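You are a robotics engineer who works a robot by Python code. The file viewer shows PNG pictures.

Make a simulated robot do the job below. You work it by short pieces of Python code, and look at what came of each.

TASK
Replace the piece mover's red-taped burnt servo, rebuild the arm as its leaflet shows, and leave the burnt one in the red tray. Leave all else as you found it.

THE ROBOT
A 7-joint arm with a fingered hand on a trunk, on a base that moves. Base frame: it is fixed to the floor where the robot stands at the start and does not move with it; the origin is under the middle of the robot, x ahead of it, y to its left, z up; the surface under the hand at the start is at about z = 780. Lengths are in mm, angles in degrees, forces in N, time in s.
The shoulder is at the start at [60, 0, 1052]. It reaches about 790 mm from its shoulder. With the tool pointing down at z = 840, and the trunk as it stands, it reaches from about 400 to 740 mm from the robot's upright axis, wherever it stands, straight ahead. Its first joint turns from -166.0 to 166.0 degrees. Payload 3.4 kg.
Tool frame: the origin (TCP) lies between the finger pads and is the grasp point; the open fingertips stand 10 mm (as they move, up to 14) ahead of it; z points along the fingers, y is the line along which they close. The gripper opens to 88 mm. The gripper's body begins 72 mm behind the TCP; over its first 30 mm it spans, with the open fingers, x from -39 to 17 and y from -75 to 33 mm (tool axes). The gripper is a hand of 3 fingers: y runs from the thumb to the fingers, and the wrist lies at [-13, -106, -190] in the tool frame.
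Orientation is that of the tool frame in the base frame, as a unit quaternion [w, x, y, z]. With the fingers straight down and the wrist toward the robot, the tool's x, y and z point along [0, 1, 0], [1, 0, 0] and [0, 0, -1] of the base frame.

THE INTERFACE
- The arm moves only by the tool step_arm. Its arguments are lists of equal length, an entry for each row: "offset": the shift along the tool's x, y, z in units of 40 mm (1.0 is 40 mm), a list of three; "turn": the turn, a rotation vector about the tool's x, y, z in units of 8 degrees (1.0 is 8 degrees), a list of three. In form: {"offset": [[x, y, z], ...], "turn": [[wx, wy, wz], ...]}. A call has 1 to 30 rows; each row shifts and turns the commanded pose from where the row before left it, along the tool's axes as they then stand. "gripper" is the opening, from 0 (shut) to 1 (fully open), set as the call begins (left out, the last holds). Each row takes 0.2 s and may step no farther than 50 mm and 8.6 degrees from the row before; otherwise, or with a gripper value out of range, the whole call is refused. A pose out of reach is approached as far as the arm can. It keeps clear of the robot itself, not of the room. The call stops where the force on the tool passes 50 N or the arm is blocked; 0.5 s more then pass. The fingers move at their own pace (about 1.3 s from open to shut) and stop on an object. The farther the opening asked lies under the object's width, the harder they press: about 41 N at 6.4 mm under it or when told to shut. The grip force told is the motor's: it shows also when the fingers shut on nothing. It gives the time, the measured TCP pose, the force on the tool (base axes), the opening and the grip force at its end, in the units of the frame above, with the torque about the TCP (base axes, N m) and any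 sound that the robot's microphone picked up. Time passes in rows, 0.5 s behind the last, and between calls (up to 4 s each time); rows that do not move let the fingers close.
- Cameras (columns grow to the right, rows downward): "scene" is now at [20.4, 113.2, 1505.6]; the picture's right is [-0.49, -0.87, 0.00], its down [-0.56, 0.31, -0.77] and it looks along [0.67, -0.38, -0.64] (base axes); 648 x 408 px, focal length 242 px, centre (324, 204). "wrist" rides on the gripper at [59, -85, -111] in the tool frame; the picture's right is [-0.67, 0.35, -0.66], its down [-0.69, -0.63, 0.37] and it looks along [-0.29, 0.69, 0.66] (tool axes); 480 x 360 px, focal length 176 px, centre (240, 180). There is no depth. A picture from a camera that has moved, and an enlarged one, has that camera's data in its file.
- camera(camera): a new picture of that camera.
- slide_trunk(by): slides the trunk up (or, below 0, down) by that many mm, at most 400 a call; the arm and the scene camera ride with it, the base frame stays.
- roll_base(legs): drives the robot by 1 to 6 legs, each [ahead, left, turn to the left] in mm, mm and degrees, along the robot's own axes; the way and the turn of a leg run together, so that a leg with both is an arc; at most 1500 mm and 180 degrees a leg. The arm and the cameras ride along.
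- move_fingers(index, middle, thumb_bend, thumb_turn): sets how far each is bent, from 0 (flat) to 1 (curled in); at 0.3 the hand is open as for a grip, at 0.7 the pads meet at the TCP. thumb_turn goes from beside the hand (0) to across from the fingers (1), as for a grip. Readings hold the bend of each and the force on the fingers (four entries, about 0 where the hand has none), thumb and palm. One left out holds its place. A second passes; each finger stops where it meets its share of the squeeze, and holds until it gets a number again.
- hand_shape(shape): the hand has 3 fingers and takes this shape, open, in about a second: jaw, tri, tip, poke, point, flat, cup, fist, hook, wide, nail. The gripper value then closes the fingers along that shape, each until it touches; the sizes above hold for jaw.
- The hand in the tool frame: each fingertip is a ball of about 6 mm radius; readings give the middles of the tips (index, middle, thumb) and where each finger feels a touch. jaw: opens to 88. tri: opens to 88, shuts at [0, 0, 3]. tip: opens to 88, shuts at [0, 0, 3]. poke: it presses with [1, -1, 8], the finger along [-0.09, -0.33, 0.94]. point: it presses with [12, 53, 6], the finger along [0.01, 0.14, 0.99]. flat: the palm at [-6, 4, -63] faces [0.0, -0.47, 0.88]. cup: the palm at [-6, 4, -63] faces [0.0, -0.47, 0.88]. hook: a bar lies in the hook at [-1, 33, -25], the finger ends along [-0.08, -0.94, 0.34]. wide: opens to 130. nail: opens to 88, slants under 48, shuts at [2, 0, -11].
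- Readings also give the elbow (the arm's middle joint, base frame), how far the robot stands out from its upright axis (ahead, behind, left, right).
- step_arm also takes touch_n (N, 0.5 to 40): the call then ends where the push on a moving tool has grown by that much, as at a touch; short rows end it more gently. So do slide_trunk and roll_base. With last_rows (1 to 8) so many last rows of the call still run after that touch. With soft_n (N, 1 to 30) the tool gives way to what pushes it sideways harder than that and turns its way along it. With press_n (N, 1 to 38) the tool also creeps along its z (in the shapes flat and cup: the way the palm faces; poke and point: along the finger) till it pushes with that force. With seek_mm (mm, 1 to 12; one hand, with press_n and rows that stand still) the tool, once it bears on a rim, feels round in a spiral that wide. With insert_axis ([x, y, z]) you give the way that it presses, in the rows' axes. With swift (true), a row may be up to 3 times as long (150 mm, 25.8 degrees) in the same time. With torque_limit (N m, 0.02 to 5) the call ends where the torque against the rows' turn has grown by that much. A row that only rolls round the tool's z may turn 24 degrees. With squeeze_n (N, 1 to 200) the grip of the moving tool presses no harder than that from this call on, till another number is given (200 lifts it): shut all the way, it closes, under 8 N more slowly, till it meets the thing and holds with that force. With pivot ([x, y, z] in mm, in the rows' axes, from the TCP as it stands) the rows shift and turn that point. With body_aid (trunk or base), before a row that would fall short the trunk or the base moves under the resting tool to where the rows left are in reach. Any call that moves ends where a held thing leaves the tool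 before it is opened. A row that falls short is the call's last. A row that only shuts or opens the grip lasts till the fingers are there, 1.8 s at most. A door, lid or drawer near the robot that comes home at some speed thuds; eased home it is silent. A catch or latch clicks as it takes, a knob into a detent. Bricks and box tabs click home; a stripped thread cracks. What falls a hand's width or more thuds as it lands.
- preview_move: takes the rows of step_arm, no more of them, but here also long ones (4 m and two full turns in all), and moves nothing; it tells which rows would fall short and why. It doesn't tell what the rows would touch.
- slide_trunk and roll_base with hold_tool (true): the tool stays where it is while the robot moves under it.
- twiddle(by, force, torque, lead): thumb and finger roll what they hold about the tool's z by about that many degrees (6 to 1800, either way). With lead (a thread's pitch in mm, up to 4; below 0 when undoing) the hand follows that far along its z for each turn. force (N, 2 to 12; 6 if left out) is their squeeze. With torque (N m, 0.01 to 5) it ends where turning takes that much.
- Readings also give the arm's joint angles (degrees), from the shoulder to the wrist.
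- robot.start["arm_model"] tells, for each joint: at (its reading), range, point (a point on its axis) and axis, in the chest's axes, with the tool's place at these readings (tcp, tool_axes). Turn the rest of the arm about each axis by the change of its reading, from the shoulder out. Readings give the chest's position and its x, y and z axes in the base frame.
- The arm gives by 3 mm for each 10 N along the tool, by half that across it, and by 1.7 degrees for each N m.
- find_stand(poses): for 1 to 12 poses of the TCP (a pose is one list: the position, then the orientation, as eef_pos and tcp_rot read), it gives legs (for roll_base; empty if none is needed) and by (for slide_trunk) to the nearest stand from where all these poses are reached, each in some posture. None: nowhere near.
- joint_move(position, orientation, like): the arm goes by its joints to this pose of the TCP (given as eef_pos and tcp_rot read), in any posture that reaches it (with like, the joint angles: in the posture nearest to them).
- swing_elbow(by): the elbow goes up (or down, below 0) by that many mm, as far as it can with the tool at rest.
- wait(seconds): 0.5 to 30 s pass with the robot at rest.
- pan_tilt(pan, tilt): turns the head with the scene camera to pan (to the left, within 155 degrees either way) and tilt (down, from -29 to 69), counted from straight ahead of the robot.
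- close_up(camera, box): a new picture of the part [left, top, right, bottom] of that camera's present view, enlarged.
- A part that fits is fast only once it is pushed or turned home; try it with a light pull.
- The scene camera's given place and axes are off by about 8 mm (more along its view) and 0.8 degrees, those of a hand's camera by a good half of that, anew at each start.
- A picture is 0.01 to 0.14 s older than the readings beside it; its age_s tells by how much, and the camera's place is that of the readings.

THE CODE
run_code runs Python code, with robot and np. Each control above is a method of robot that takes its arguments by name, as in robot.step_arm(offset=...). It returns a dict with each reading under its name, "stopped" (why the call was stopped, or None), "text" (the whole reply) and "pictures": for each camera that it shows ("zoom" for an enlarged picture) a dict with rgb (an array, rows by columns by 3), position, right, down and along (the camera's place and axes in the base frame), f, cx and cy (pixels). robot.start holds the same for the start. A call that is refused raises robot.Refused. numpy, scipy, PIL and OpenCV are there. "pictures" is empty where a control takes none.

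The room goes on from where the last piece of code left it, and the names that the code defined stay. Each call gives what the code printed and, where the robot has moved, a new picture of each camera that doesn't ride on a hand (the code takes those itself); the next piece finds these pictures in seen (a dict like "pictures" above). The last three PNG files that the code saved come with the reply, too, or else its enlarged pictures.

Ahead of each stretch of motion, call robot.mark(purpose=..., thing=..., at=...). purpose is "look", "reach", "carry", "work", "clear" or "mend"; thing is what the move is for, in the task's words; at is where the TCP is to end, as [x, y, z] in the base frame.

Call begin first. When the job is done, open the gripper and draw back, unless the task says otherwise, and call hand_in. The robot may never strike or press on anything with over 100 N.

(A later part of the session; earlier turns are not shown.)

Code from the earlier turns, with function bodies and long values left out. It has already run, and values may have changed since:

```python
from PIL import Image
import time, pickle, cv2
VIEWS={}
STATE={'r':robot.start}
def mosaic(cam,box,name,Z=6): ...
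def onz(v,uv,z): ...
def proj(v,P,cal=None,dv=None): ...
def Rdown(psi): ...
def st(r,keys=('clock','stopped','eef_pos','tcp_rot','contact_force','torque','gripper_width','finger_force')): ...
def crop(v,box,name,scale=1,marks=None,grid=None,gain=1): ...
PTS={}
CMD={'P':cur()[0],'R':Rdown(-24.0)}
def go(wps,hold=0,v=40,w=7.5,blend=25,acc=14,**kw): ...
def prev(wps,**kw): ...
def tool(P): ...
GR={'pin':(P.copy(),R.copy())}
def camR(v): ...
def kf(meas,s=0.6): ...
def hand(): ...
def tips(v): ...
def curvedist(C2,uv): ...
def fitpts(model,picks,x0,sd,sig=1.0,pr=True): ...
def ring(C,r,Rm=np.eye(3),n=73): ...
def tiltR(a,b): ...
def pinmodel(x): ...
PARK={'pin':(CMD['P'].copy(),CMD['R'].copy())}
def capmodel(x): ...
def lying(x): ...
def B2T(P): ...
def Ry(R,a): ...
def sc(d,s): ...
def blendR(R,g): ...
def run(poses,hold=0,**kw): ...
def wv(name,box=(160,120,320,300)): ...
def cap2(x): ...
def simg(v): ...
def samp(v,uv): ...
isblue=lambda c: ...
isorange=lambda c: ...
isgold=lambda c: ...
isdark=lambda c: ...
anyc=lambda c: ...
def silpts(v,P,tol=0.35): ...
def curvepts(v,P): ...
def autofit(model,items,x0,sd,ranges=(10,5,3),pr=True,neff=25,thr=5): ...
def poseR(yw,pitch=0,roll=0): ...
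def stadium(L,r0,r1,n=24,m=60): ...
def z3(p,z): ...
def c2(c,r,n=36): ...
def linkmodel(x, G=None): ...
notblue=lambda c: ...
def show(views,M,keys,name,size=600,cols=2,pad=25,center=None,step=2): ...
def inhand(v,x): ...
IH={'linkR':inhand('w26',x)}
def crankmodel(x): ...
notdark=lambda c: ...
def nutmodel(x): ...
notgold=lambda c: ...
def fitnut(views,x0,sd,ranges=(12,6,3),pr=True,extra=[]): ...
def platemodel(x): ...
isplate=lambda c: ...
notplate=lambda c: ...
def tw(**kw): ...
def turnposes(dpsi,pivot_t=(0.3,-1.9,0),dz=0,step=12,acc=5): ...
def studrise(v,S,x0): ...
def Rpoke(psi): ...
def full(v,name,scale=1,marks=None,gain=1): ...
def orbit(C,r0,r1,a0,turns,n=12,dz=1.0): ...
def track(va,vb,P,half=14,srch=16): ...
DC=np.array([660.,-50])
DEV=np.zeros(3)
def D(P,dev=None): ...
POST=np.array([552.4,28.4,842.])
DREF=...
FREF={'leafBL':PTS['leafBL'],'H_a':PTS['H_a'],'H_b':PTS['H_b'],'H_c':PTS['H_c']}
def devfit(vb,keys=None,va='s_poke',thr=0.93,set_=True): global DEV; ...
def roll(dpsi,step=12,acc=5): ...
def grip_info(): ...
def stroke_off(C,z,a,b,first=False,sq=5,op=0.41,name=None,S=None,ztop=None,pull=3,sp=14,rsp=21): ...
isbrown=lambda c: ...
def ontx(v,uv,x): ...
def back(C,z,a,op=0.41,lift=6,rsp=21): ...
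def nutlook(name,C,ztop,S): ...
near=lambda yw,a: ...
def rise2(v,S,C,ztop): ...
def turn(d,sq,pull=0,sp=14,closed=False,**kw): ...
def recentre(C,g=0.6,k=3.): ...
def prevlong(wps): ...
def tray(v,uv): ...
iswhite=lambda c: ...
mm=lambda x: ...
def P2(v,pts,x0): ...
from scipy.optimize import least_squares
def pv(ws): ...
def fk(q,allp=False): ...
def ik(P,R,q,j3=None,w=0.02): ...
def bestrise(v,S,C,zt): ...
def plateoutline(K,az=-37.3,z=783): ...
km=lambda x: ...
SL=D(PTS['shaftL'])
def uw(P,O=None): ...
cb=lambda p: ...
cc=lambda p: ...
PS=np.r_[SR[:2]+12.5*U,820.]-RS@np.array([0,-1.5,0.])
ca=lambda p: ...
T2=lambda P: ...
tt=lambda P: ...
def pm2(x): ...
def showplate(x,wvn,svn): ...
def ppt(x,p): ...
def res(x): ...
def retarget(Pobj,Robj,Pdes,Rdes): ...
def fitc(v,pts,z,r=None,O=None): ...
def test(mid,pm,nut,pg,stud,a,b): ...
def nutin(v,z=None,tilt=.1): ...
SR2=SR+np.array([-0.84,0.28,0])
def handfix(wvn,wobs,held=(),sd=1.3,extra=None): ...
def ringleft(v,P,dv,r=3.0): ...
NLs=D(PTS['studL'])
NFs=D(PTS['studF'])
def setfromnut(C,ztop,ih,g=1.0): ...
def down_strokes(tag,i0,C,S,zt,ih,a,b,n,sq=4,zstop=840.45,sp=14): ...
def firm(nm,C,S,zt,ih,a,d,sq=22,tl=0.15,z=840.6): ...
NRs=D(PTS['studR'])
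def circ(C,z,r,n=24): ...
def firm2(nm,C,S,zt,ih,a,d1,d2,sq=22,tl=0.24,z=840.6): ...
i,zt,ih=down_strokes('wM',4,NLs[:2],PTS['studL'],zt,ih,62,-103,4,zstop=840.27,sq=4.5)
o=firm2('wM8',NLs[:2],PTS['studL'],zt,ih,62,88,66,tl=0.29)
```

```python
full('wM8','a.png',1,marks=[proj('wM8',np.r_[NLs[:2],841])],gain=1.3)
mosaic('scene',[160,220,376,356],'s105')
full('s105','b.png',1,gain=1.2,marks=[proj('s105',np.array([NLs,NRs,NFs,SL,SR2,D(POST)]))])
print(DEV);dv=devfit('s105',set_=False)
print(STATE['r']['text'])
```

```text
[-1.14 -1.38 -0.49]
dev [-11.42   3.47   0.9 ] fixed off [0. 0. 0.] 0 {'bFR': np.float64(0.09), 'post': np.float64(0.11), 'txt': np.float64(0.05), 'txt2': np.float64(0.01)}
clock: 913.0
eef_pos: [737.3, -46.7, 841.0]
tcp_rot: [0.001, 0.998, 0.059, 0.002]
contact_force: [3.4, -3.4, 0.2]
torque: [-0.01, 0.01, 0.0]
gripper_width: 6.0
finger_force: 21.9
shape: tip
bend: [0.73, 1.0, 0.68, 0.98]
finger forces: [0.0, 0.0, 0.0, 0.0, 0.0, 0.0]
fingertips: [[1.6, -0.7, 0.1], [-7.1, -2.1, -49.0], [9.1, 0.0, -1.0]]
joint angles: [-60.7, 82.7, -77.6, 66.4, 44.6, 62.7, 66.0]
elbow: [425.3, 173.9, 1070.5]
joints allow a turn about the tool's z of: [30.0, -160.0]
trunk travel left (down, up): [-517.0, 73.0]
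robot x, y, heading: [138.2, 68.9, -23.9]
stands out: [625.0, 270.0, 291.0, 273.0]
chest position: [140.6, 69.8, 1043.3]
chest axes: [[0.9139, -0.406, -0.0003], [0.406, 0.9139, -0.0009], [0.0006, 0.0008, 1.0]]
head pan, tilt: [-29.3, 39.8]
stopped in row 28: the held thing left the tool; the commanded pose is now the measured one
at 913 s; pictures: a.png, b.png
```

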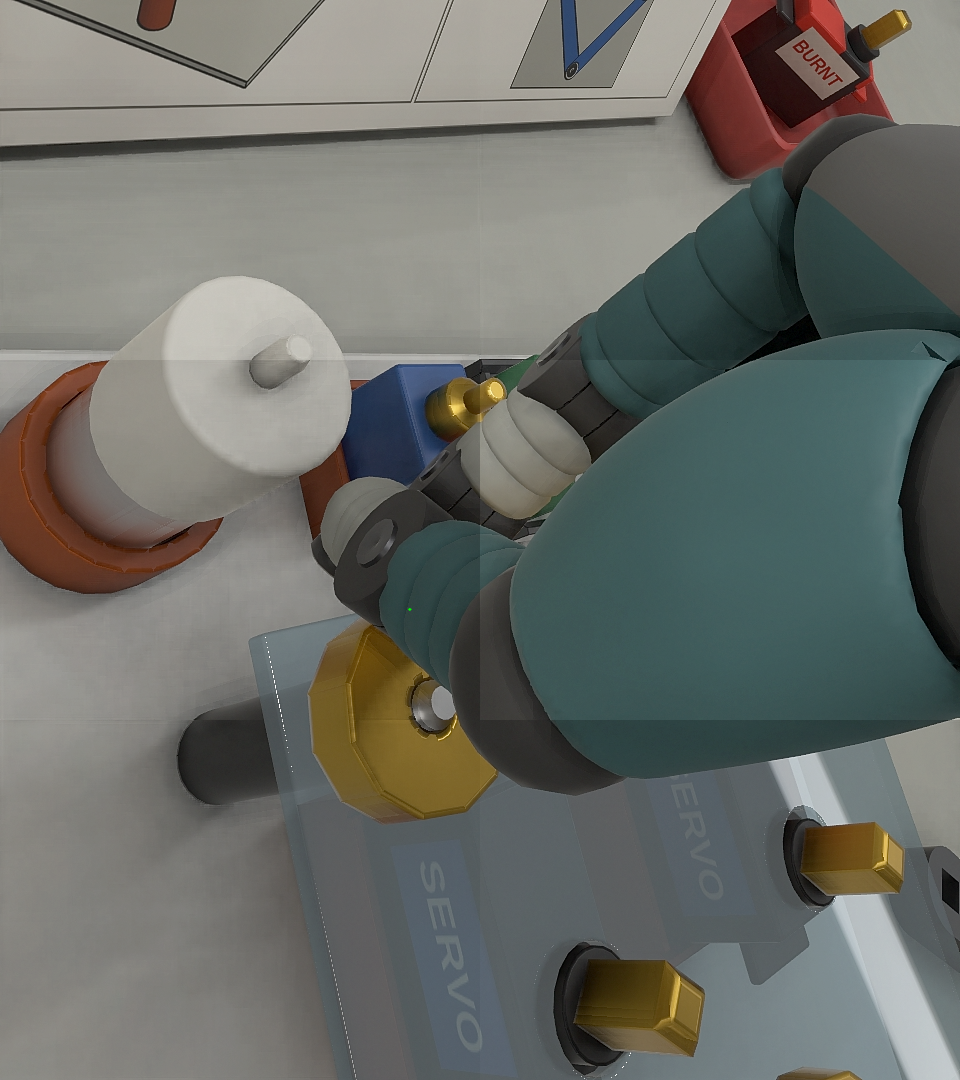

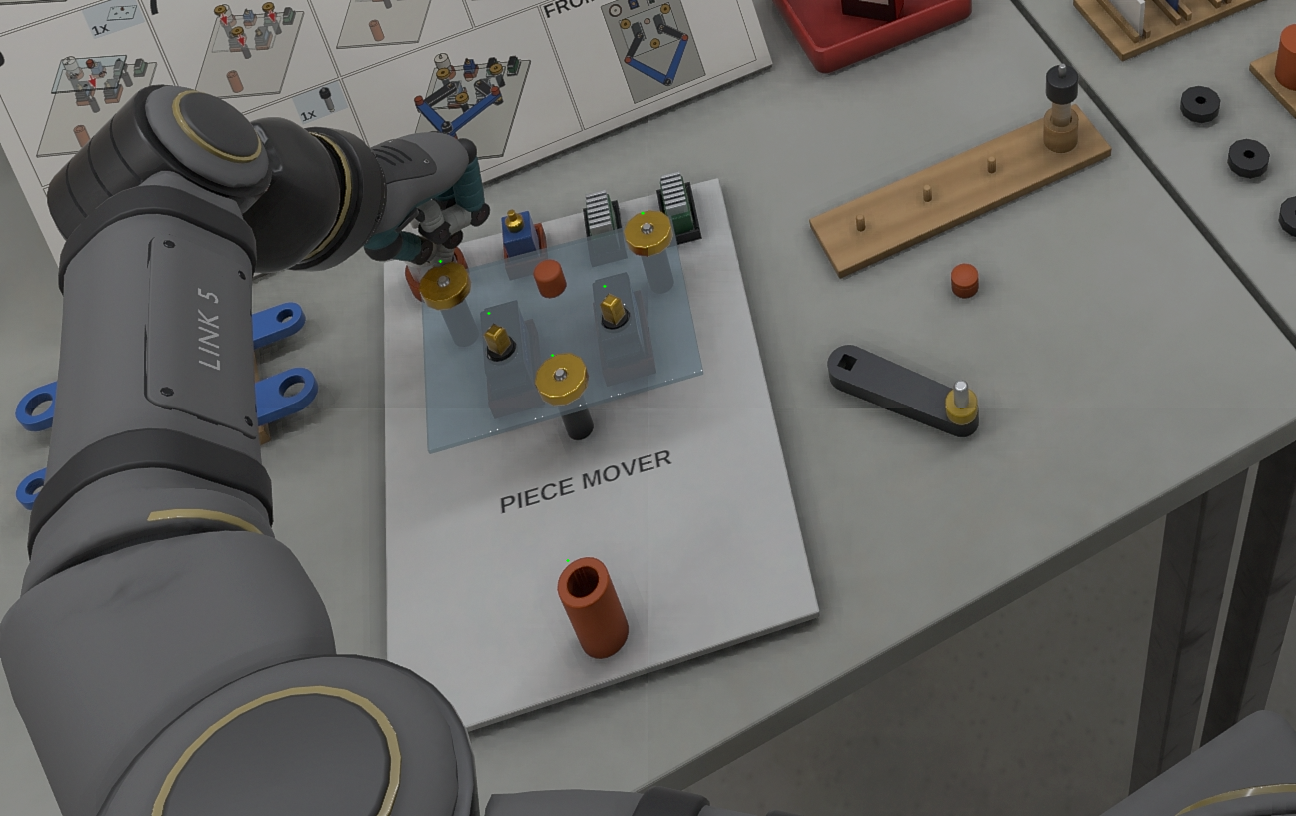

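```python
print(VIEWS['s99']['position'],VIEWS['s105']['position'],VIEWS['s_poke']['position'])
print(FREF,DREF)
for k,P in FREF.items(): print(k,track('s_poke','s105',np.array(P,float)))
for k,P in DREF.items(): print(k,track('s_poke','s105',np.array(P,float),srch=40))
```

```text
[ 205.6  163.  1509.5] [ 206.2  163.8 1497.3] [ 204.9  163.7 1507.8]
{'leafBL': array([896.91,  89.08, 785.4 ]), 'H_a': array([804.35, 146.26, 789.61]), 'H_b': array([770.38,  73.46, 789.8 ]), 'H_c': array([837.63,  32.04, 790.59])} {'bBL': array([817.05, -44.63, 787.99]), 'bFL': array([594.34, 121.55, 786.69]), 'bFR': array([474.89, -38.29, 787.81]), 'motor': array([774.5, -54.1, 850. ]), 'post': array([552.4,  28.4, 842. ]), 'txt': array([634.94,   4.26, 787.7 ]), 'txt2': array([598.22, -42.91, 787.7 ]), 'studF': array([641.54, -38.26, 841.96]), 'studL': array([736.92, -40.69, 841.99]), 'shaftL': array([686.56, -34.37, 844.68])}
leafBL (None, 0)
H_a (array([4.15, 5.63, 0.  ]), np.float32(0.39189795))
H_b (array([-1.85, -3.41,  0.  ]), np.float32(0.30670497))
H_c (None, 0)
bBL (array([-11.51,   5.79,   0.  ]), np.float32(0.7758824))
bFL (array([6.66, 0.73, 0.  ]), np.float32(0.5189894))
bFR (array([-11.53,   0.64,   0.  ]), np.float32(0.98732305))
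motor (array([-13.79, -13.49,   0.  ]), np.float32(0.35335436))
post (array([-12.66,   1.66,   0.  ]), np.float32(0.9736701))
txt (array([-12.31,   3.09,  -0.  ]), np.float32(0.9755515))
txt2 (array([-11.51,   2.5 ,   0.  ]), np.float32(0.94075817))
studF (array([-11.6 ,   3.15,   0.  ]), np.float32(0.9088472))
studL (array([-11.8 ,   4.66,   0.  ]), np.float32(0.6193395))
shaftL (array([-12.02,   4.25,  -0.  ]), np.float32(0.87548184))
at 913 s; pictures: none, as the robot has not moved
```

```python
print(VIEWS['s_poke']['rgb'].shape,VIEWS['s_poke']['cx'],VIEWS['s_poke']['cy'],VIEWS['s105']['cx'],VIEWS['s105']['cy'])
print([(k,v['rgb'].shape[:2],round(v['state']['clock'])) for k,v in VIEWS.items() if v.get('cam')=='scene' and 'state' in v])
for k in ('peg1','peg2','peg3','leafBR','disc','disc2','disc3','disc4'):
    print(k,PTS[k],proj('s105',PTS[k]).round(0),track('s_poke','s105',np.array(PTS[k],float)))
```

```text
(816, 1296, 3) 984.0 -96.0 984.0 -96.0
[('s0', (816, 1296), 0), ('s1', (1224, 1944), 2), ('s2', (1224, 1296), 5), ('s5', (408, 648), 11), ('s6', (408, 648), 14), ('s6b', (816, 1296), 14), ('s10', (816, 1296), 27), ('s11', (816, 1296), 31), ('s11b', (1632, 1944), 31), ('s13', (408, 648), 41), ('s15', (408, 648), 45), ('s16', (408, 648), 47), ('s17', (408, 648), 52), ('s19', (816, 1296), 58), ('s24', (816, 1296), 73), ('s35', (408, 648), 110), ('s49', (408, 648), 266), ('s_poke', (816, 1296), 266), ('s_orb2', (816, 1296), 273), ('s53', (816, 1296), 339), ('s56', (816, 1296), 351), ('s57', (408, 648), 354), ('s58', (408, 648), 372), ('s59', (408, 648), 421), ('s63', (816, 1296), 448), ('s64', (816, 1296), 457), ('s65', (816, 1296), 484), ('s66', (816, 1296), 551), ('s69', (816, 1296), 558), ('s72', (816, 1296), 569), ('s73', (816, 1296), 574), ('s74', (816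, 1296), 576), ('s78', (816, 1296), 590), ('s82', (408, 648), 603), ('s83', (408, 648), 606), ('s85', (816, 1296), 611), ('s87', (816, 1296), 620), ('s88', (816, 1296), 621), ('s89', (816, 1296), 623), ('s90', (816, 1296), 626), ('s91', (816, 1296), 627), ('s92', (816, 1296), 627), ('s95', (408, 648), 640), ('s97', (816, 1296), 729), ('s99', (408, 648), 736), ('s104', (408, 648), 830), ('s105', (816, 1296), 913)]
peg1 [ 592.93 -224.42  796.92] [860. 217.] (array([-2.64,  8.68,  0.  ]), np.float32(0.5622732))
peg2 [ 573.76 -264.77  797.79] [927. 187.] (array([5.08, 2.62, 0.  ]), np.float32(0.65782374))
peg3 [ 555.01 -305.61  797.34] [991. 159.] (array([5.76, 2.32, 0.  ]), np.float32(0.6101701))
leafBR [ 730.54 -294.69  784.32] [772.  64.] (None, 0)
disc [ 477.12 -428.65  790.75] [1200.  100.] (array([ 0.02, -0.12,  0.  ]), np.float32(0.9873185))
disc2 [ 429.92 -407.15  790.36] [1249.  154.] (array([-0.  , -0.04,  0.  ]), np.float32(0.9860454))
disc3 [ 382.89 -385.32  790.48] [1301.  213.] (array([0.75, 2.16, 0.  ]), np.float32(0.9253671))
disc4 [ 335.62 -363.61  790.33] [1357.  276.] (None, 0)
at 913 s; pictures: none, as the robot has not moved
```

```python
def track2(va,Pa,vb,Pb,half=14,srch=12):
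    A=VIEWS[va];B=VIEWS[vb];qa=proj(va,Pa);qb=proj(vb,Pb)
    def patch(V,q,h):
        M=np.array([[1,0,q[0]-.5-h],[0,1,q[1]-.5-h]],float)
        return cv2.warpAffine(V['rgb'].astype(np.float32),M,(2*h+1,2*h+1),flags=cv2.INTER_CUBIC|cv2.WARP_INVERSE_MAP)
    T=patch(A,qa,half);S=patch(B,qb,half+srch)
    c=cv2.matchTemplate(S,T,cv2.TM_CCOEFF_NORMED);y,x=np.unravel_index(c.argmax(),c.shape)
    if not(0<x<c.shape[1]-1 and 0<y<c.shape[0]-1): return None,0
    dx=(c[y,x-1]-c[y,x+1])/(2*(c[y,x-1]-2*c[y,x]+c[y,x+1]));dy=(c[y-1,x]-c[y+1,x])/(2*(c[y-1,x]-2*c[y,x]+c[y+1,x]))
    return onz(vb,qb+[x+dx-srch,y+dy-srch],Pb[2]),c.max()
DEV0=DEV.copy()
def Dinv(P,dev):
    a=np.radians(-dev[2]);Rz=np.array([[np.cos(a),-np.sin(a)],[np.sin(a),np.cos(a)]]);Q=np.array(P,float);Q[...,:2]=(Q[...,:2]-DC-dev[:2])@Rz.T+DC;return Q
ORG=dict(NL=Dinv(NLs,DEV0),NR=Dinv(NRs,DEV0),NF=Dinv(NFs,DEV0),SL=Dinv(SL,DEV0),SR=Dinv(SR2,DEV0),POST=np.array(POST,float))
DREF2=dict(DREF);DREF2.update(shaftR=ORG['SR'],knob=np.array(PTS['knob']),blue=np.array(PTS['blue']),bBR=np.array(PTS['bBR']))
FREF2={k:np.array(PTS[k],float) for k in('peg1','peg2','peg3','disc','disc2','socket')}
REFV=['s97',DEV0.copy()]
def devfit2(vb,guess=None,thr=0.9,set_=True):
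    global DEV,NLs,NRs,NFs,SL,SR2,PS
    va,da=REFV;g=DEV if guess is None else guess
    o=[(track2(va,P,vb,P),P) for P in FREF2.values()];o=[q-P for (q,c),P in o if q is not None and c>.96]
    off=np.median(o,axis=0) if o else np.zeros(3)
    X=[];Y=[];nm=[]
    for k,P in DREF2.items():
        q,c=track2(va,D(P,da),vb,D(P,g))
        if q is not None and c>thr: X.append(P);Y.append(q-off);nm.append(k)
    X=np.array(X);Y=np.array(Y)
    r=least_squares(lambda x:(D(X,x)-Y)[:,:2].ravel(),g,loss='soft_l1',f_scale=.2)
    print('dev',r.x,'fixed off',off,len(o),{k:float(e) for k,e in zip(nm,np.round(np.linalg.norm(r.fun.reshape(-1,2),axis=1),2))})
    if set_:
        DEV=r.x;NLs,NRs,NFs,SL,SR2,PS=[D(ORG[k]) for k in('NL','NR','NF','SL','SR','POST')]
    VIEWS[vb]['off']=off
    return r.x
devfit2('s105',dv);print(NLs,NRs,NFs,SL,SR2,PS)
xx=fitnut(['wM8'],[NLs[0],NLs[1],839.85,0,0,0],[2,2,.1,10,.05,.05])
xs=fitnut(['s105'],[NLs[0],NLs[1],839.85,0,0,0],[2,2,.1,10,.05,.05])
M=nutmodel(xx);q=proj('wM8',xx[:3]);crop('wM8',(q[0]-160,q[1]-130,q[0]+130,q[1]+130),'a.png',3,gain=1.3,marks=[proj('wM8',M['body']),(proj('wM8',NLs),(255,0,0))])
```

```text
dev [-11.52   3.56   0.95] fixed off [-0.03  0.07  0.  ] 3 {'bFR': 0.06, 'post': 0.1, 'txt': 0.09, 'txt2': 0.07, 'studF': 0.05, 'shaftR': 0.04, 'knob': 1.04, 'blue': 0.13, 'bBR': 0.31}
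[725.2  -35.97 841.99] [ 660.91 -125.31  842.01] [629.79 -35.09 841.96] [674.84 -30.36 844.68] [639.43 -79.06 843.82] [539.6   30.17 842.  ]
nut [725.61 -36.84 839.85  30.08  -0.     0.  ] 23.1
nut [725.46 -36.1  839.85   3.46   0.     0.  ] 40.6
at 913 s; pictures: a.png
```

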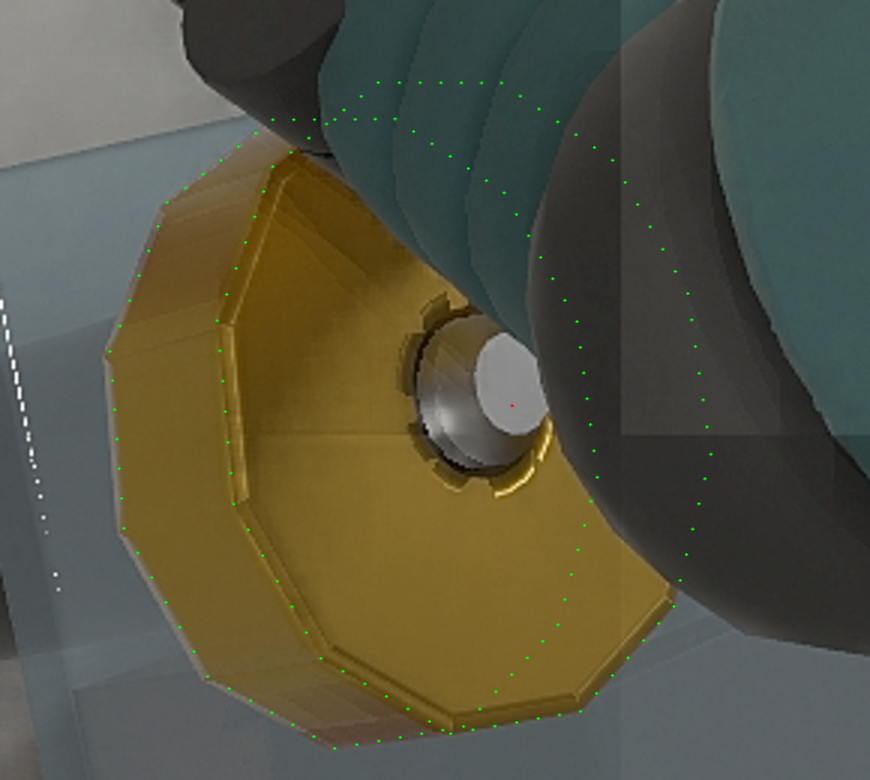

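```python
print(D(PTS['knob']),D(PTS['motor']))
Rj=Rdown(-72)
Ph=np.r_[NLs[:2],872]-Rj@[-1.5,-1.5,0]
robot.mark(purpose='mend',thing='left rear thumb nut',at=(Ph-[0,0,31]).tolist())
P0=CMD['P'].copy()
r=go([(P0+[2.5,-2,6],None),(P0+[2,-1,18],None),(Ph,Rj)],v=14,acc=6,blend=5)
r=hand('jaw')
r=go([(Ph-[0,0,14],Rj)],v=8,acc=5,gripper=0.46,hold=2);grip_info()
wv('w107');xx=fitnut(['w107'],[NLs[0],NLs[1],839.85,0,0,0],[2,2,.1,10,.05,.05]);bestrise('w107',NLs,xx[:2],839.85)
full('w107','a.png',1,marks=[proj('w107',NLs)],gain=1.3)
```

```text
[679.35 -71.43 845.85] [768.37 -51.14 847.6 ]
t 914.8 stop: None | P [726.1 -35.2 871.1] est [726.58 -36.04 871.54] yaw -72.39 tilt [0.34 0.05] err [-0.99  1.73 -0.9 ] F [-0.9  0.4  0.1] T [0.02, -0.01, -0.01] w 0.0 ff 21.9
Traceback (most recent call last):
  File "code219", line 7, in <module>
    r=hand('jaw')
TypeError: hand() takes 0 positional arguments but 1 was given
at 915 s; pictures: scene
```

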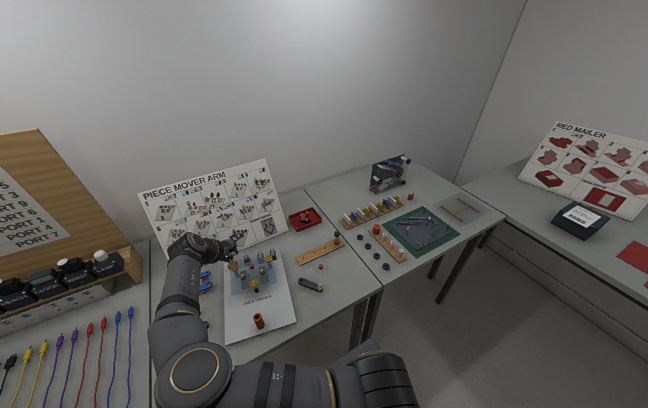

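```python
r=st(robot.hand_shape(shape='jaw'))
r=go([(Ph-[0,0,14],Rj)],v=5,acc=3,gripper=0.46,hold=1);grip_info()
wv('w107');xx=fitnut(['w107'],[NLs[0],NLs[1],839.85,0,0,0],[2,2,.1,10,.05,.05]);bestrise('w107',NLs,xx[:2],839.85)
full('w107','a.png',1,marks=[proj('w107',NLs)],gain=1.3)
```

```text
{'clock': 915.7, 'stopped': None, 'eef_pos': [726.1, -35.2, 871.0], 'tcp_rot': [0.0, 0.988, 0.153, 0.003], 'contact_force': [-0.3, 0.5, -0.3], 'torque': [0.0, -0.01, 0.0], 'gripper_width': 80.1, 'finger_force': 0.0}
t 917.3 stop: None | P [724.7 -37.1 858.4] est [726.26 -36.99 858.14] yaw -71.94 tilt [-0.02  0.11] err [-2.39 -0.17  0.4 ] F [ 0.3  0.2 -0.6] T [-0.01, 0.05, -0.02] w 39.9 ff 0.2
   tips [4.5, 25.9, 2.9] [-0.2, -27.2, 3.0] touch None ff 0.0 0.1 J [-67.2, 76.1, -75.7, 78.7, 44.6, 52.9, 52.0] 
nut [725.62 -37.3  839.82  30.04   0.    -0.  ] 72.3
    RISE 30.0 [(283.2, 839.9), (281.5, 839.9), (281.8, 839.91)]
at 917 s; pictures: scene, a.png
```

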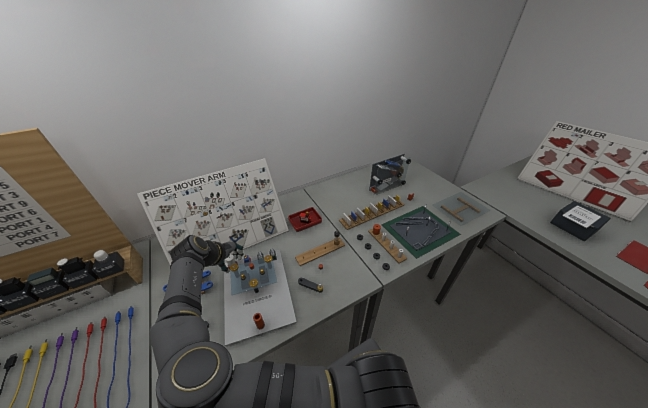

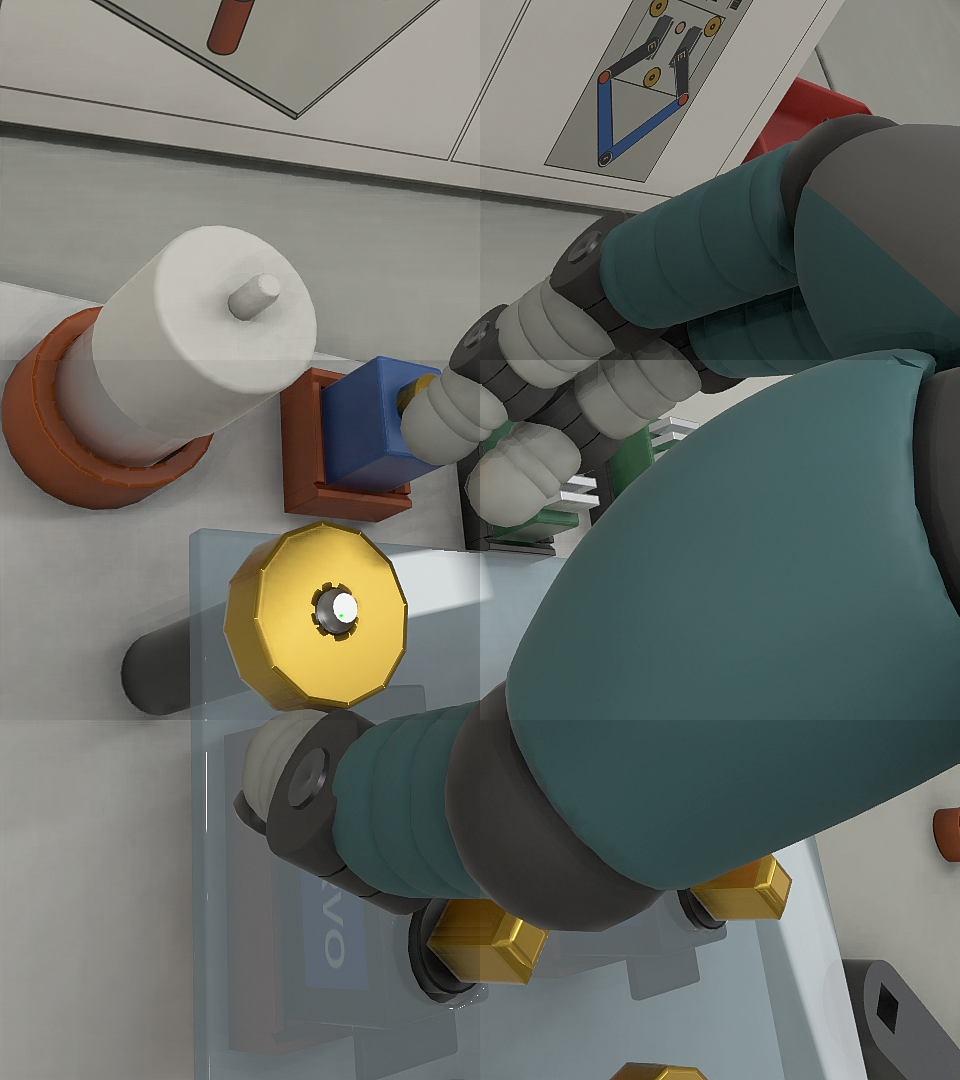

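```python
CMD['P']=CMD['P']+np.r_[NLs[:2]-xx[:2],0];CMD['var']=0.15**2
Pg=np.r_[NLs[:2],840.8]-Rj@[-1.2,-1.2,0]
r=go([(Pg,Rj)],v=9,acc=5,touch_n=3)
r=run([],hold=2,gripper=0,squeeze_n=20);grip_info();print(r['fingertips'],r['finger forces'])
wv('w108');print(bestrise('w108',NLs,NLs[:2],839.85));xx,ih=nutin('w108');print(ih)
q=proj('w108',NLs);crop('w108',(q[0]-160,q[1]-160,q[0]+160,q[1]+160),'a.png',3,gain=1.3)
```

```text
t 918.6 stop: None | P [727.9 -37.  841.5] est [726.8  -36.76 840.85] yaw -71.94 tilt [-0.02  0.11] err [ 1.19 -0.26  0.7 ] F [ 0.2 -0.4 -0.2] T [0.01, 0.03, -0.03] w 39.9 ff 0.1
t 920.3 stop: None | P [729.  -35.4 840.4] est [726.97 -36.66 840.82] yaw -71.81 tilt [0.08 0.24] err [ 2.2   1.36 -0.45] F [0.31 0.43 0.16] T [0.0, -0.02, 0.04] w 16.9 ff 19.6
  >> ['touch: [[3.2, 10.0, 2.7], [-7.6, 11.3, 3.1], [0.3, -13.2, 1.6]]']
   tips [4.6, 12.4, 2.9] [0.1, -16.6, 2.1] touch [[3.2, 10.0, 2.7], [-7.6, 11.3, 3.1], [0.3, -13.2, 1.6]] ff 11.6 0.1 J [-66.6, 78.4, -75.3, 78.0, 46.5, 52.1, 52.2] 
[[4.6, 12.4, 2.9], [-9.5, 13.5, 3.4], [0.1, -16.6, 2.1]] [11.6, 6.0, 0.1, 0.0, 18.5, 0.0]
    RISE 0.2 [(265.0, 839.1), (264.2, 839.1), (4.4, 840.94)]
(839.1, np.float64(0.24423964871596837))
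nut [724.9  -36.26 840.21  21.06  -0.     0.  ] 20.6
[-1.93 -1.11  0.67]
at 920 s; pictures: scene, a.png
```

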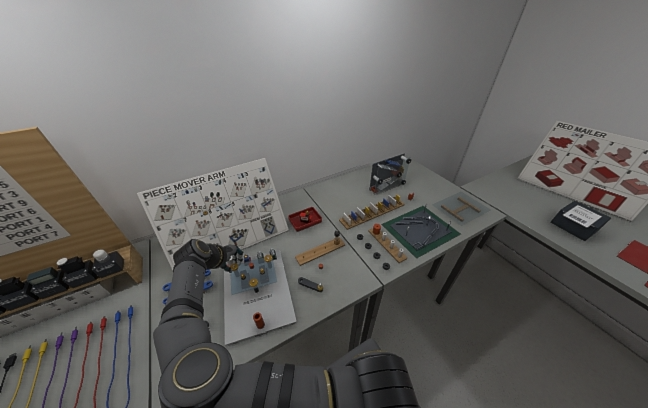

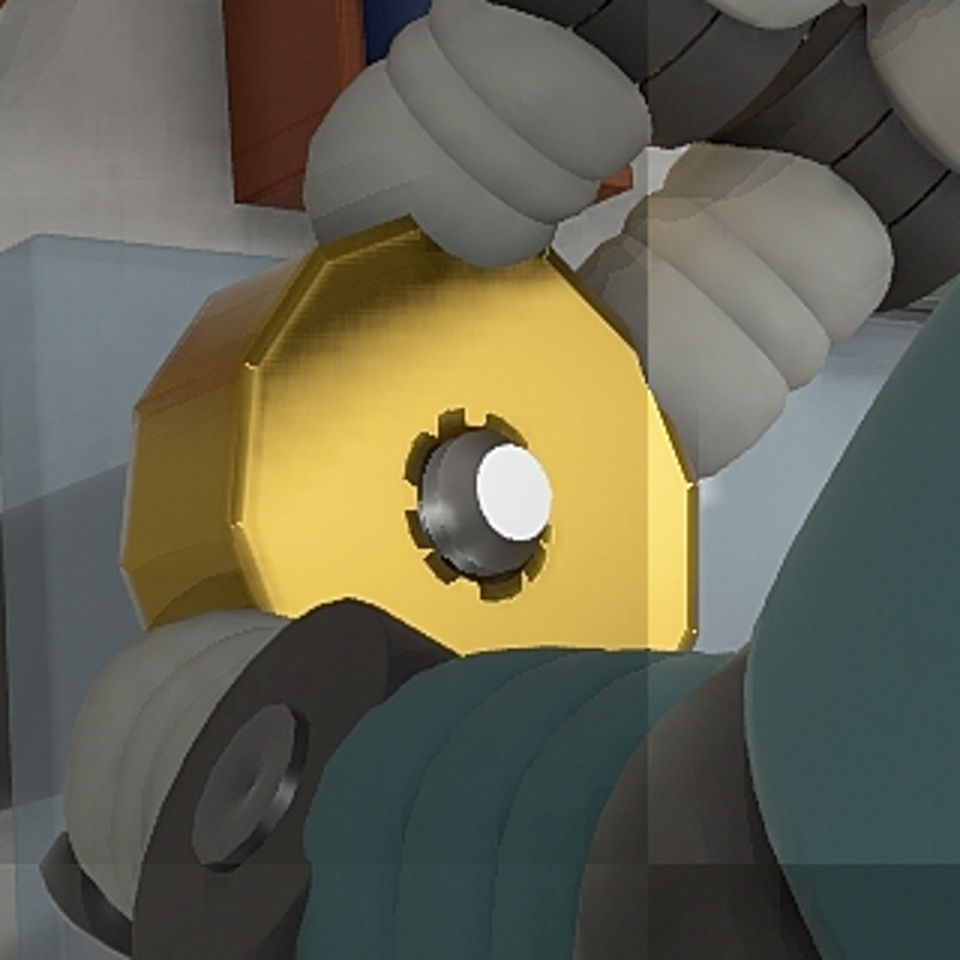

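```python
ps=turnposes(-27,pivot_t=(-1.5,-1.2,0),step=3,acc=3);print(pv(ps))
r=run(ps,torque_limit=0.27);grip_info()
wv('w109');print(bestrise('w109',NLs,NLs[:2],839.85));xx,ih=nutin('w109');print(ih)
q=proj('w109',NLs);crop('w109',(q[0]-160,q[1]-160,q[0]+160,q[1]+160),'a.png',3,gain=1.3)
```

```text
every row is in reach
t 923.7 stop: None | P [728.2 -42.6 840. ] est [726.58 -37.46 840.88] yaw -98.72 tilt [-0.12 -0.11] err [ 1.62 -5.14 -0.88] F [ 6.1 -6.8  0.1] T [-0.04, 0.0, 0.05] w 13.0 ff 20.1
  >> ['touch: [[4.1, 5.1, 1.1], [-6.4, 6.8, 0.9], -]']
   tips [4.8, 7.0, 0.6] [11.1, 1.5, -4.1] touch [[4.1, 5.1, 1.1], [-6.4, 6.8, 0.9], None] ff 10.3 0.0 J [-56.3, 84.8, -78.8, 56.3, 42.5, 76.5, 82.4] 
Traceback (most recent call last):
  File "code222", line 3, in <module>
    wv('w109');print(bestrise('w109',NLs,NLs[:2],839.85));xx,ih=nutin('w109');print(ih)
                     ~~~~~~~~^^^^^^^^^^^^^^^^^^^^^^^^^^^
  File "code142", line 2, in bestrise
    yw,o=rise2(v,S,C,zt);b=max(o);print('    RISE',round(yw,1),o);return (b[1] if b[0]>15 else zt),yw
         ~~~~~^^^^^^^^^^
  File "code117", line 8, in rise2
    xs=autofit(lambda x:dict(c=np.r_[x[:2],S[2]]+z3(c2([0,0],1.97,24),0)),[(v,'c','curve',anyc,None)],q[:2],[1,1],ranges=(3,2,2),pr=False)
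  File "code58", line 43, in autofit
    r=np.concatenate(res(x));w0=np.concatenate([np.full(len(d[2]),d[5]) for d in data])
ValueError: need at least one array to concatenate
at 924 s; pictures: scene, 2205_zoom.png, 2206_zoom.png, 2207_zoom.png
```

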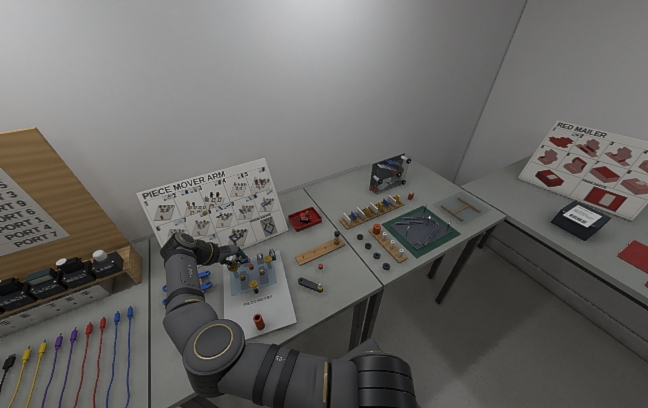

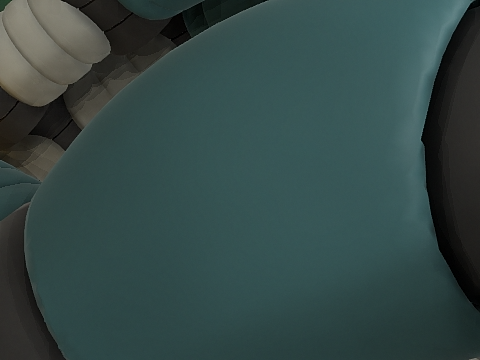

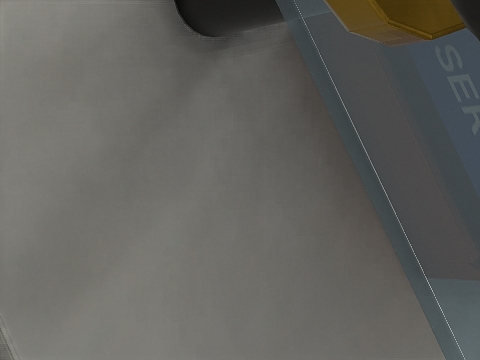

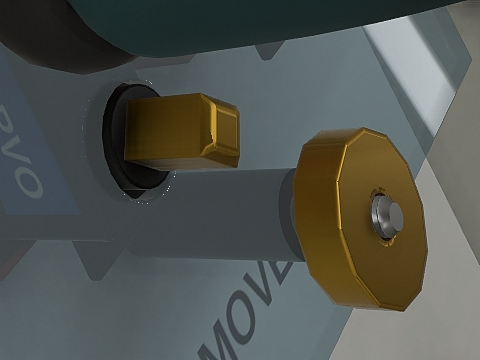

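```python
full('w109','a.png',1,marks=[proj('w109',NLs)],gain=1.3)
mosaic('scene',[160,220,376,356],'s109');devfit2('s109');print(NLs)
crop('s109',(330,150,750,470),'b.png',2.5,gain=1.2)
print(STATE['r']['text'])
```

```text
dev [-13.23   5.42   1.43] fixed off [0.02 0.02 0.  ] 3 {'bFR': 0.04, 'post': 0.25, 'txt': 0.04, 'txt2': 0.05, 'studF': 0.06, 'shaftL': 0.17, 'shaftR': 0.11, 'knob': 1.01, 'bBR': 0.38}
[723.4  -33.46 841.99]
clock: 923.7
eef_pos: [728.2, -42.6, 840.0]
tcp_rot: [0.001, 0.997, -0.076, -0.001]
contact_force: [6.1, -6.8, 0.1]
torque: [-0.04, 0.0, 0.05]
gripper_width: 13.0
finger_force: 20.1
shape: jaw
bend: [0.71, 0.68, 0.78, 0.96]
finger forces: [10.3, 4.6, 0.0, 0.0, 0.0, 0.0]
fingertips: [[4.8, 7.0, 0.6], [-9.1, 10.1, 1.1], [11.1, 1.5, -4.1]]
touch: [[4.1, 5.1, 1.1], [-6.4, 6.8, 0.9], -]
joint angles: [-56.3, 84.8, -78.8, 56.3, 42.5, 76.5, 82.4]
elbow: [432.7, 158.4, 1064.9]
joints allow a turn about the tool's z of: [20.0, -180.0]
trunk travel left (down, up): [-517.0, 73.0]
robot x, y, heading: [138.4, 68.8, -23.9]
stands out: [630.0, 270.0, 292.0, 273.0]
chest position: [141.4, 69.5, 1041.9]
chest axes: [[0.9136, -0.4065, -0.0012], [0.4065, 0.9136, -0.0006], [0.0014, 0.0001, 1.0]]
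head pan, tilt: [-29.3, 39.8]
at 924 s; pictures: a.png, b.png
```

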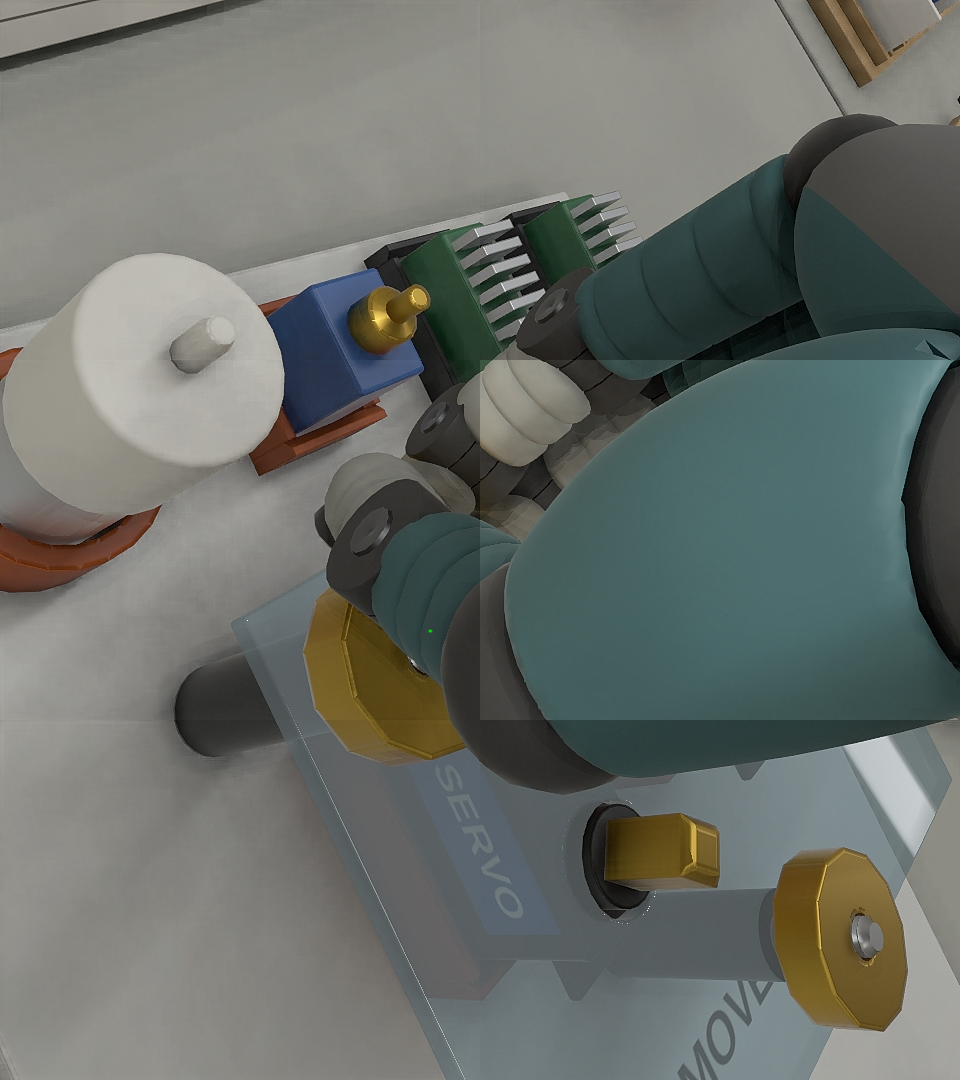

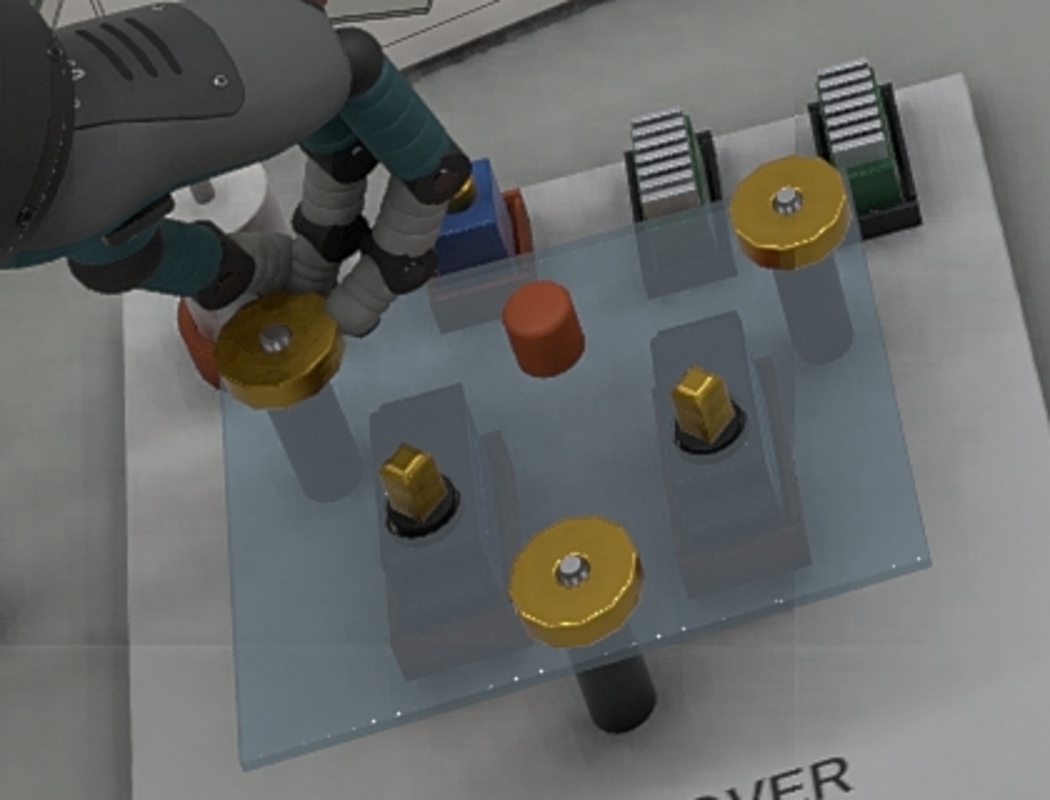

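```python
print(fitnut(['w109'],[NLs[0],NLs[1],839.85,0,0,0],[4,4,.1,10,.05,.05]))
CMD['P']=np.array([726.58,-37.46,840.88])
P0=CMD['P'].copy()
robot.mark(purpose='clear',thing='left rear thumb nut',at=(P0+[5,-6,28]).tolist())
r=go([(P0+[6,-8,4],None),(P0+[6,-8,28],None)],v=10,acc=5,blend=4,hold=0,squeeze_n=3)
wv('w110');xx=fitnut(['w110'],[NLs[0],NLs[1],839.85,0,0,0],[4,4,.1,10,.05,.05]);bestrise('w110',NLs,xx[:2],839.85)
full('w110','a.png',1,marks=[proj('w110',NLs)],gain=1.3)
mosaic('scene',[160,220,376,356],'s110');devfit2('s110');print(NLs)
for C in (NLs,NRs,NFs): fitnut(['s110'],[C[0],C[1],839.85,0,0,0],[2,2,.1,10,.05,.05])
```

```text
nut [723.26 -35.13 839.85  23.56  -0.     0.  ] 19.3
[723.26 -35.13 839.85  23.56  -0.     0.  ]
t 925.3 stop: stopped in row 6: the held thing left the tool; the commanded pose is now the measured one | P [732.4 -45.4 856.4] est [732.4 -45.4 856.4] yaw -98.72 tilt [-0.23  0.02] err [ -0.18   0.06 -12.48] F [0.1 0.1 0. ] T [-0.03, 0.03, 0.02] w 0.0 ff 3.6
nut [722.6  -33.83 839.88  -5.21  -0.     0.  ] 27.4
    RISE 24.8 [(33.6, 839.76), (33.7, 839.77), (4.4, 840.58)]
dev [-13.15   5.41   1.43] fixed off [-0.05 -0.02  0.  ] 3 {'bFR': 0.05, 'post': 0.1, 'txt': 0.03, 'txt2': 0.05, 'studF': 0.03, 'shaftL': 0.21, 'shaftR': 0.09, 'knob': 1.03, 'bBR': 0.27}
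[723.47 -33.47 841.99]
nut [723.65 -33.58 839.85  22.98   0.     0.  ] 44.9
nut [ 659.9  -123.58  839.85   10.52    0.      0.  ] 50.5
nut [628.14 -33.52 839.85  -8.28   0.     0.  ] 37.0
at 925 s; pictures: scene, a.png
```

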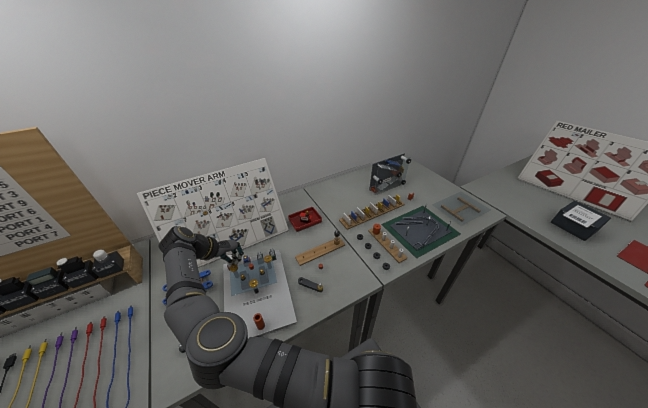

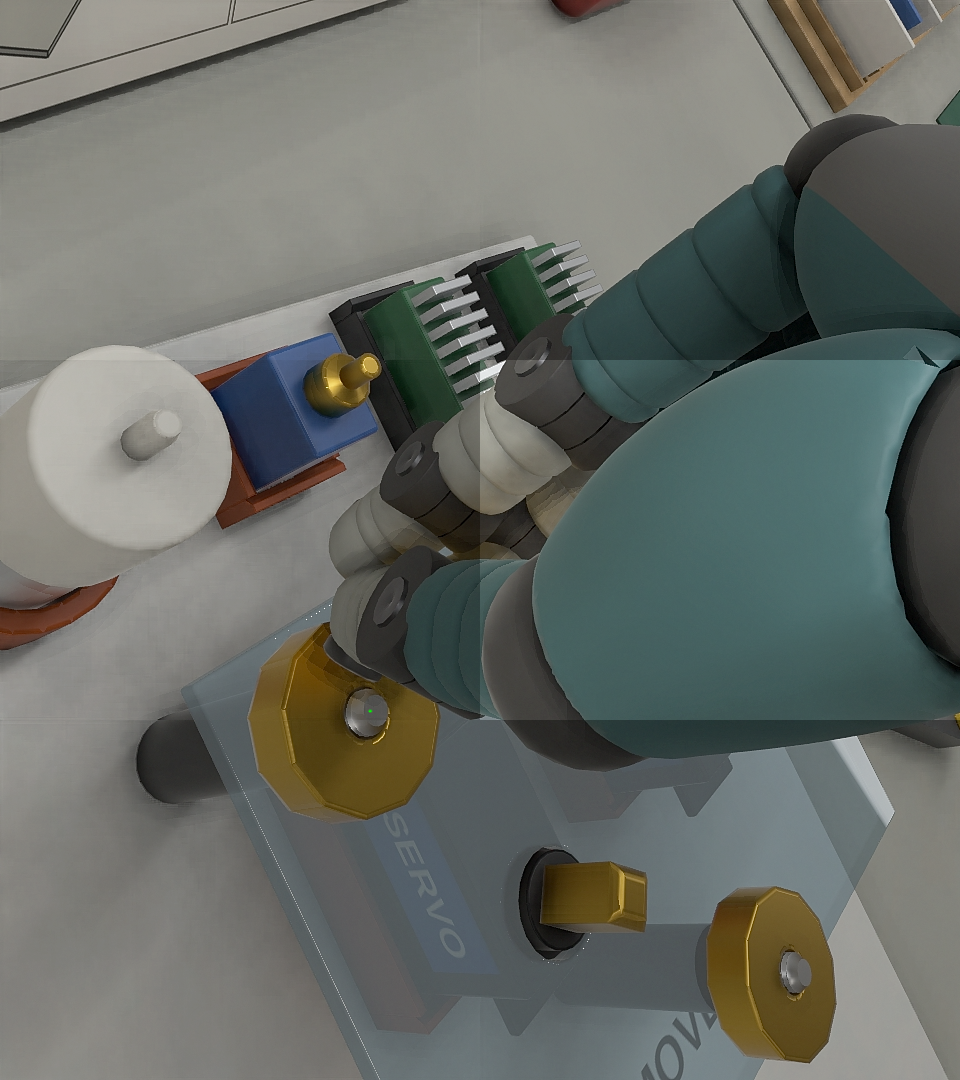

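```python
print(GR['crankL'],GR['crankR'],PARK['crankL'],PARK['crankR'],IH)
def shaftmodel(x):
    a=np.radians(x[2]);h=x[3];c,s=np.cos(a),np.sin(a);R=np.array([[c,-s],[s,c]])
    cs=np.array([[1,1],[-1,1],[-1,-1],[1,-1]])*h@R.T+x[:2]
    ed=np.array([np.r_[p,z] for p in cs for z in np.linspace(830.5,841.5,10)])
    t=np.linspace(0,1,6,endpoint=False)
    sq=np.array([np.r_[cs[i]*(1-u)+cs[(i+1)%4]*u,0] for i in range(4) for u in t])
    return dict(ed=ed,bot=sq+[0,0,829.3],top=sq+[0,0,842.6])
ims=[]
for v,dev in (('w99',DEV0),('wM8',np.array([-11.52,3.56,.95])),('w110',DEV)):
    for k in ('SL','SR'):
        C=D(ORG[k],dev);M=shaftmodel([C[0],C[1],8.3+dev[2],4.0]);q=proj(v,np.r_[C[:2],836])
        im=crop(v,(q[0]-80,q[1]-80,q[0]+80,q[1]+80),None,3,marks=[proj(v,M['ed']),(proj(v,M['bot']),(255,0,0)),(proj(v,M['top']),(0,0,255))],gain=1.3);ims.append(cv2.resize(im,(480,480)))
Image.fromarray(np.vstack([np.hstack(ims[0::2]),np.hstack(ims[1::2])])).save('a.png')
```

```text
(array([686.52, -18.42, 840.49]), array([[-0.15,  0.99, -0.  ],
       [ 0.99,  0.15, -0.  ],
       [-0.  , -0.  , -1.  ]])) (array([628.18, -89.07, 841.38]), array([[ 0.98,  0.18, -0.  ],
       [ 0.18, -0.98,  0.  ],
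       [-0.  , -0.  , -1.  ]])) (array([671.13, 142.6 , 790.97]), array([[-0.09,  1.  , -0.  ],
       [ 1.  ,  0.09,  0.  ],
       [ 0.  , -0.  , -1.  ]])) (array([ 516.51, -154.48,  790.59]), array([[ 0.98,  0.17, -0.  ],
       [ 0.17, -0.98, -0.  ],
       [-0.  ,  0.  , -1.  ]])) {'linkR': (array([-64.42,  -0.25,  -1.24]), array([[ 1.  , -0.06,  0.  ],
       [-0.06, -1.  , -0.01],
       [ 0.  ,  0.01, -1.  ]])), 'linkL': (array([62.02, -5.02,  0.05]), array([[-1.  ,  0.04,  0.01],
       [ 0.04,  1.  ,  0.01],
       [-0.01,  0.01, -1.  ]])), 'crankL': (array([-17.09,  -0.94,  -1.49]), array([[ 1.  , -0.01,  0.05],
       [-0.01, -1.  , -0.02],
       [ 0.05,  0.02, -1.  ]])), 'crankR': (array([21.99, -1.52, -0.64]), array([[-1.  ,  0.01, -0.05],
       [ 0.01,  1.  ,  0.01],
       [ 0.05,  0.01, -1.  ]]))}
at 925 s; pictures: a.png
```

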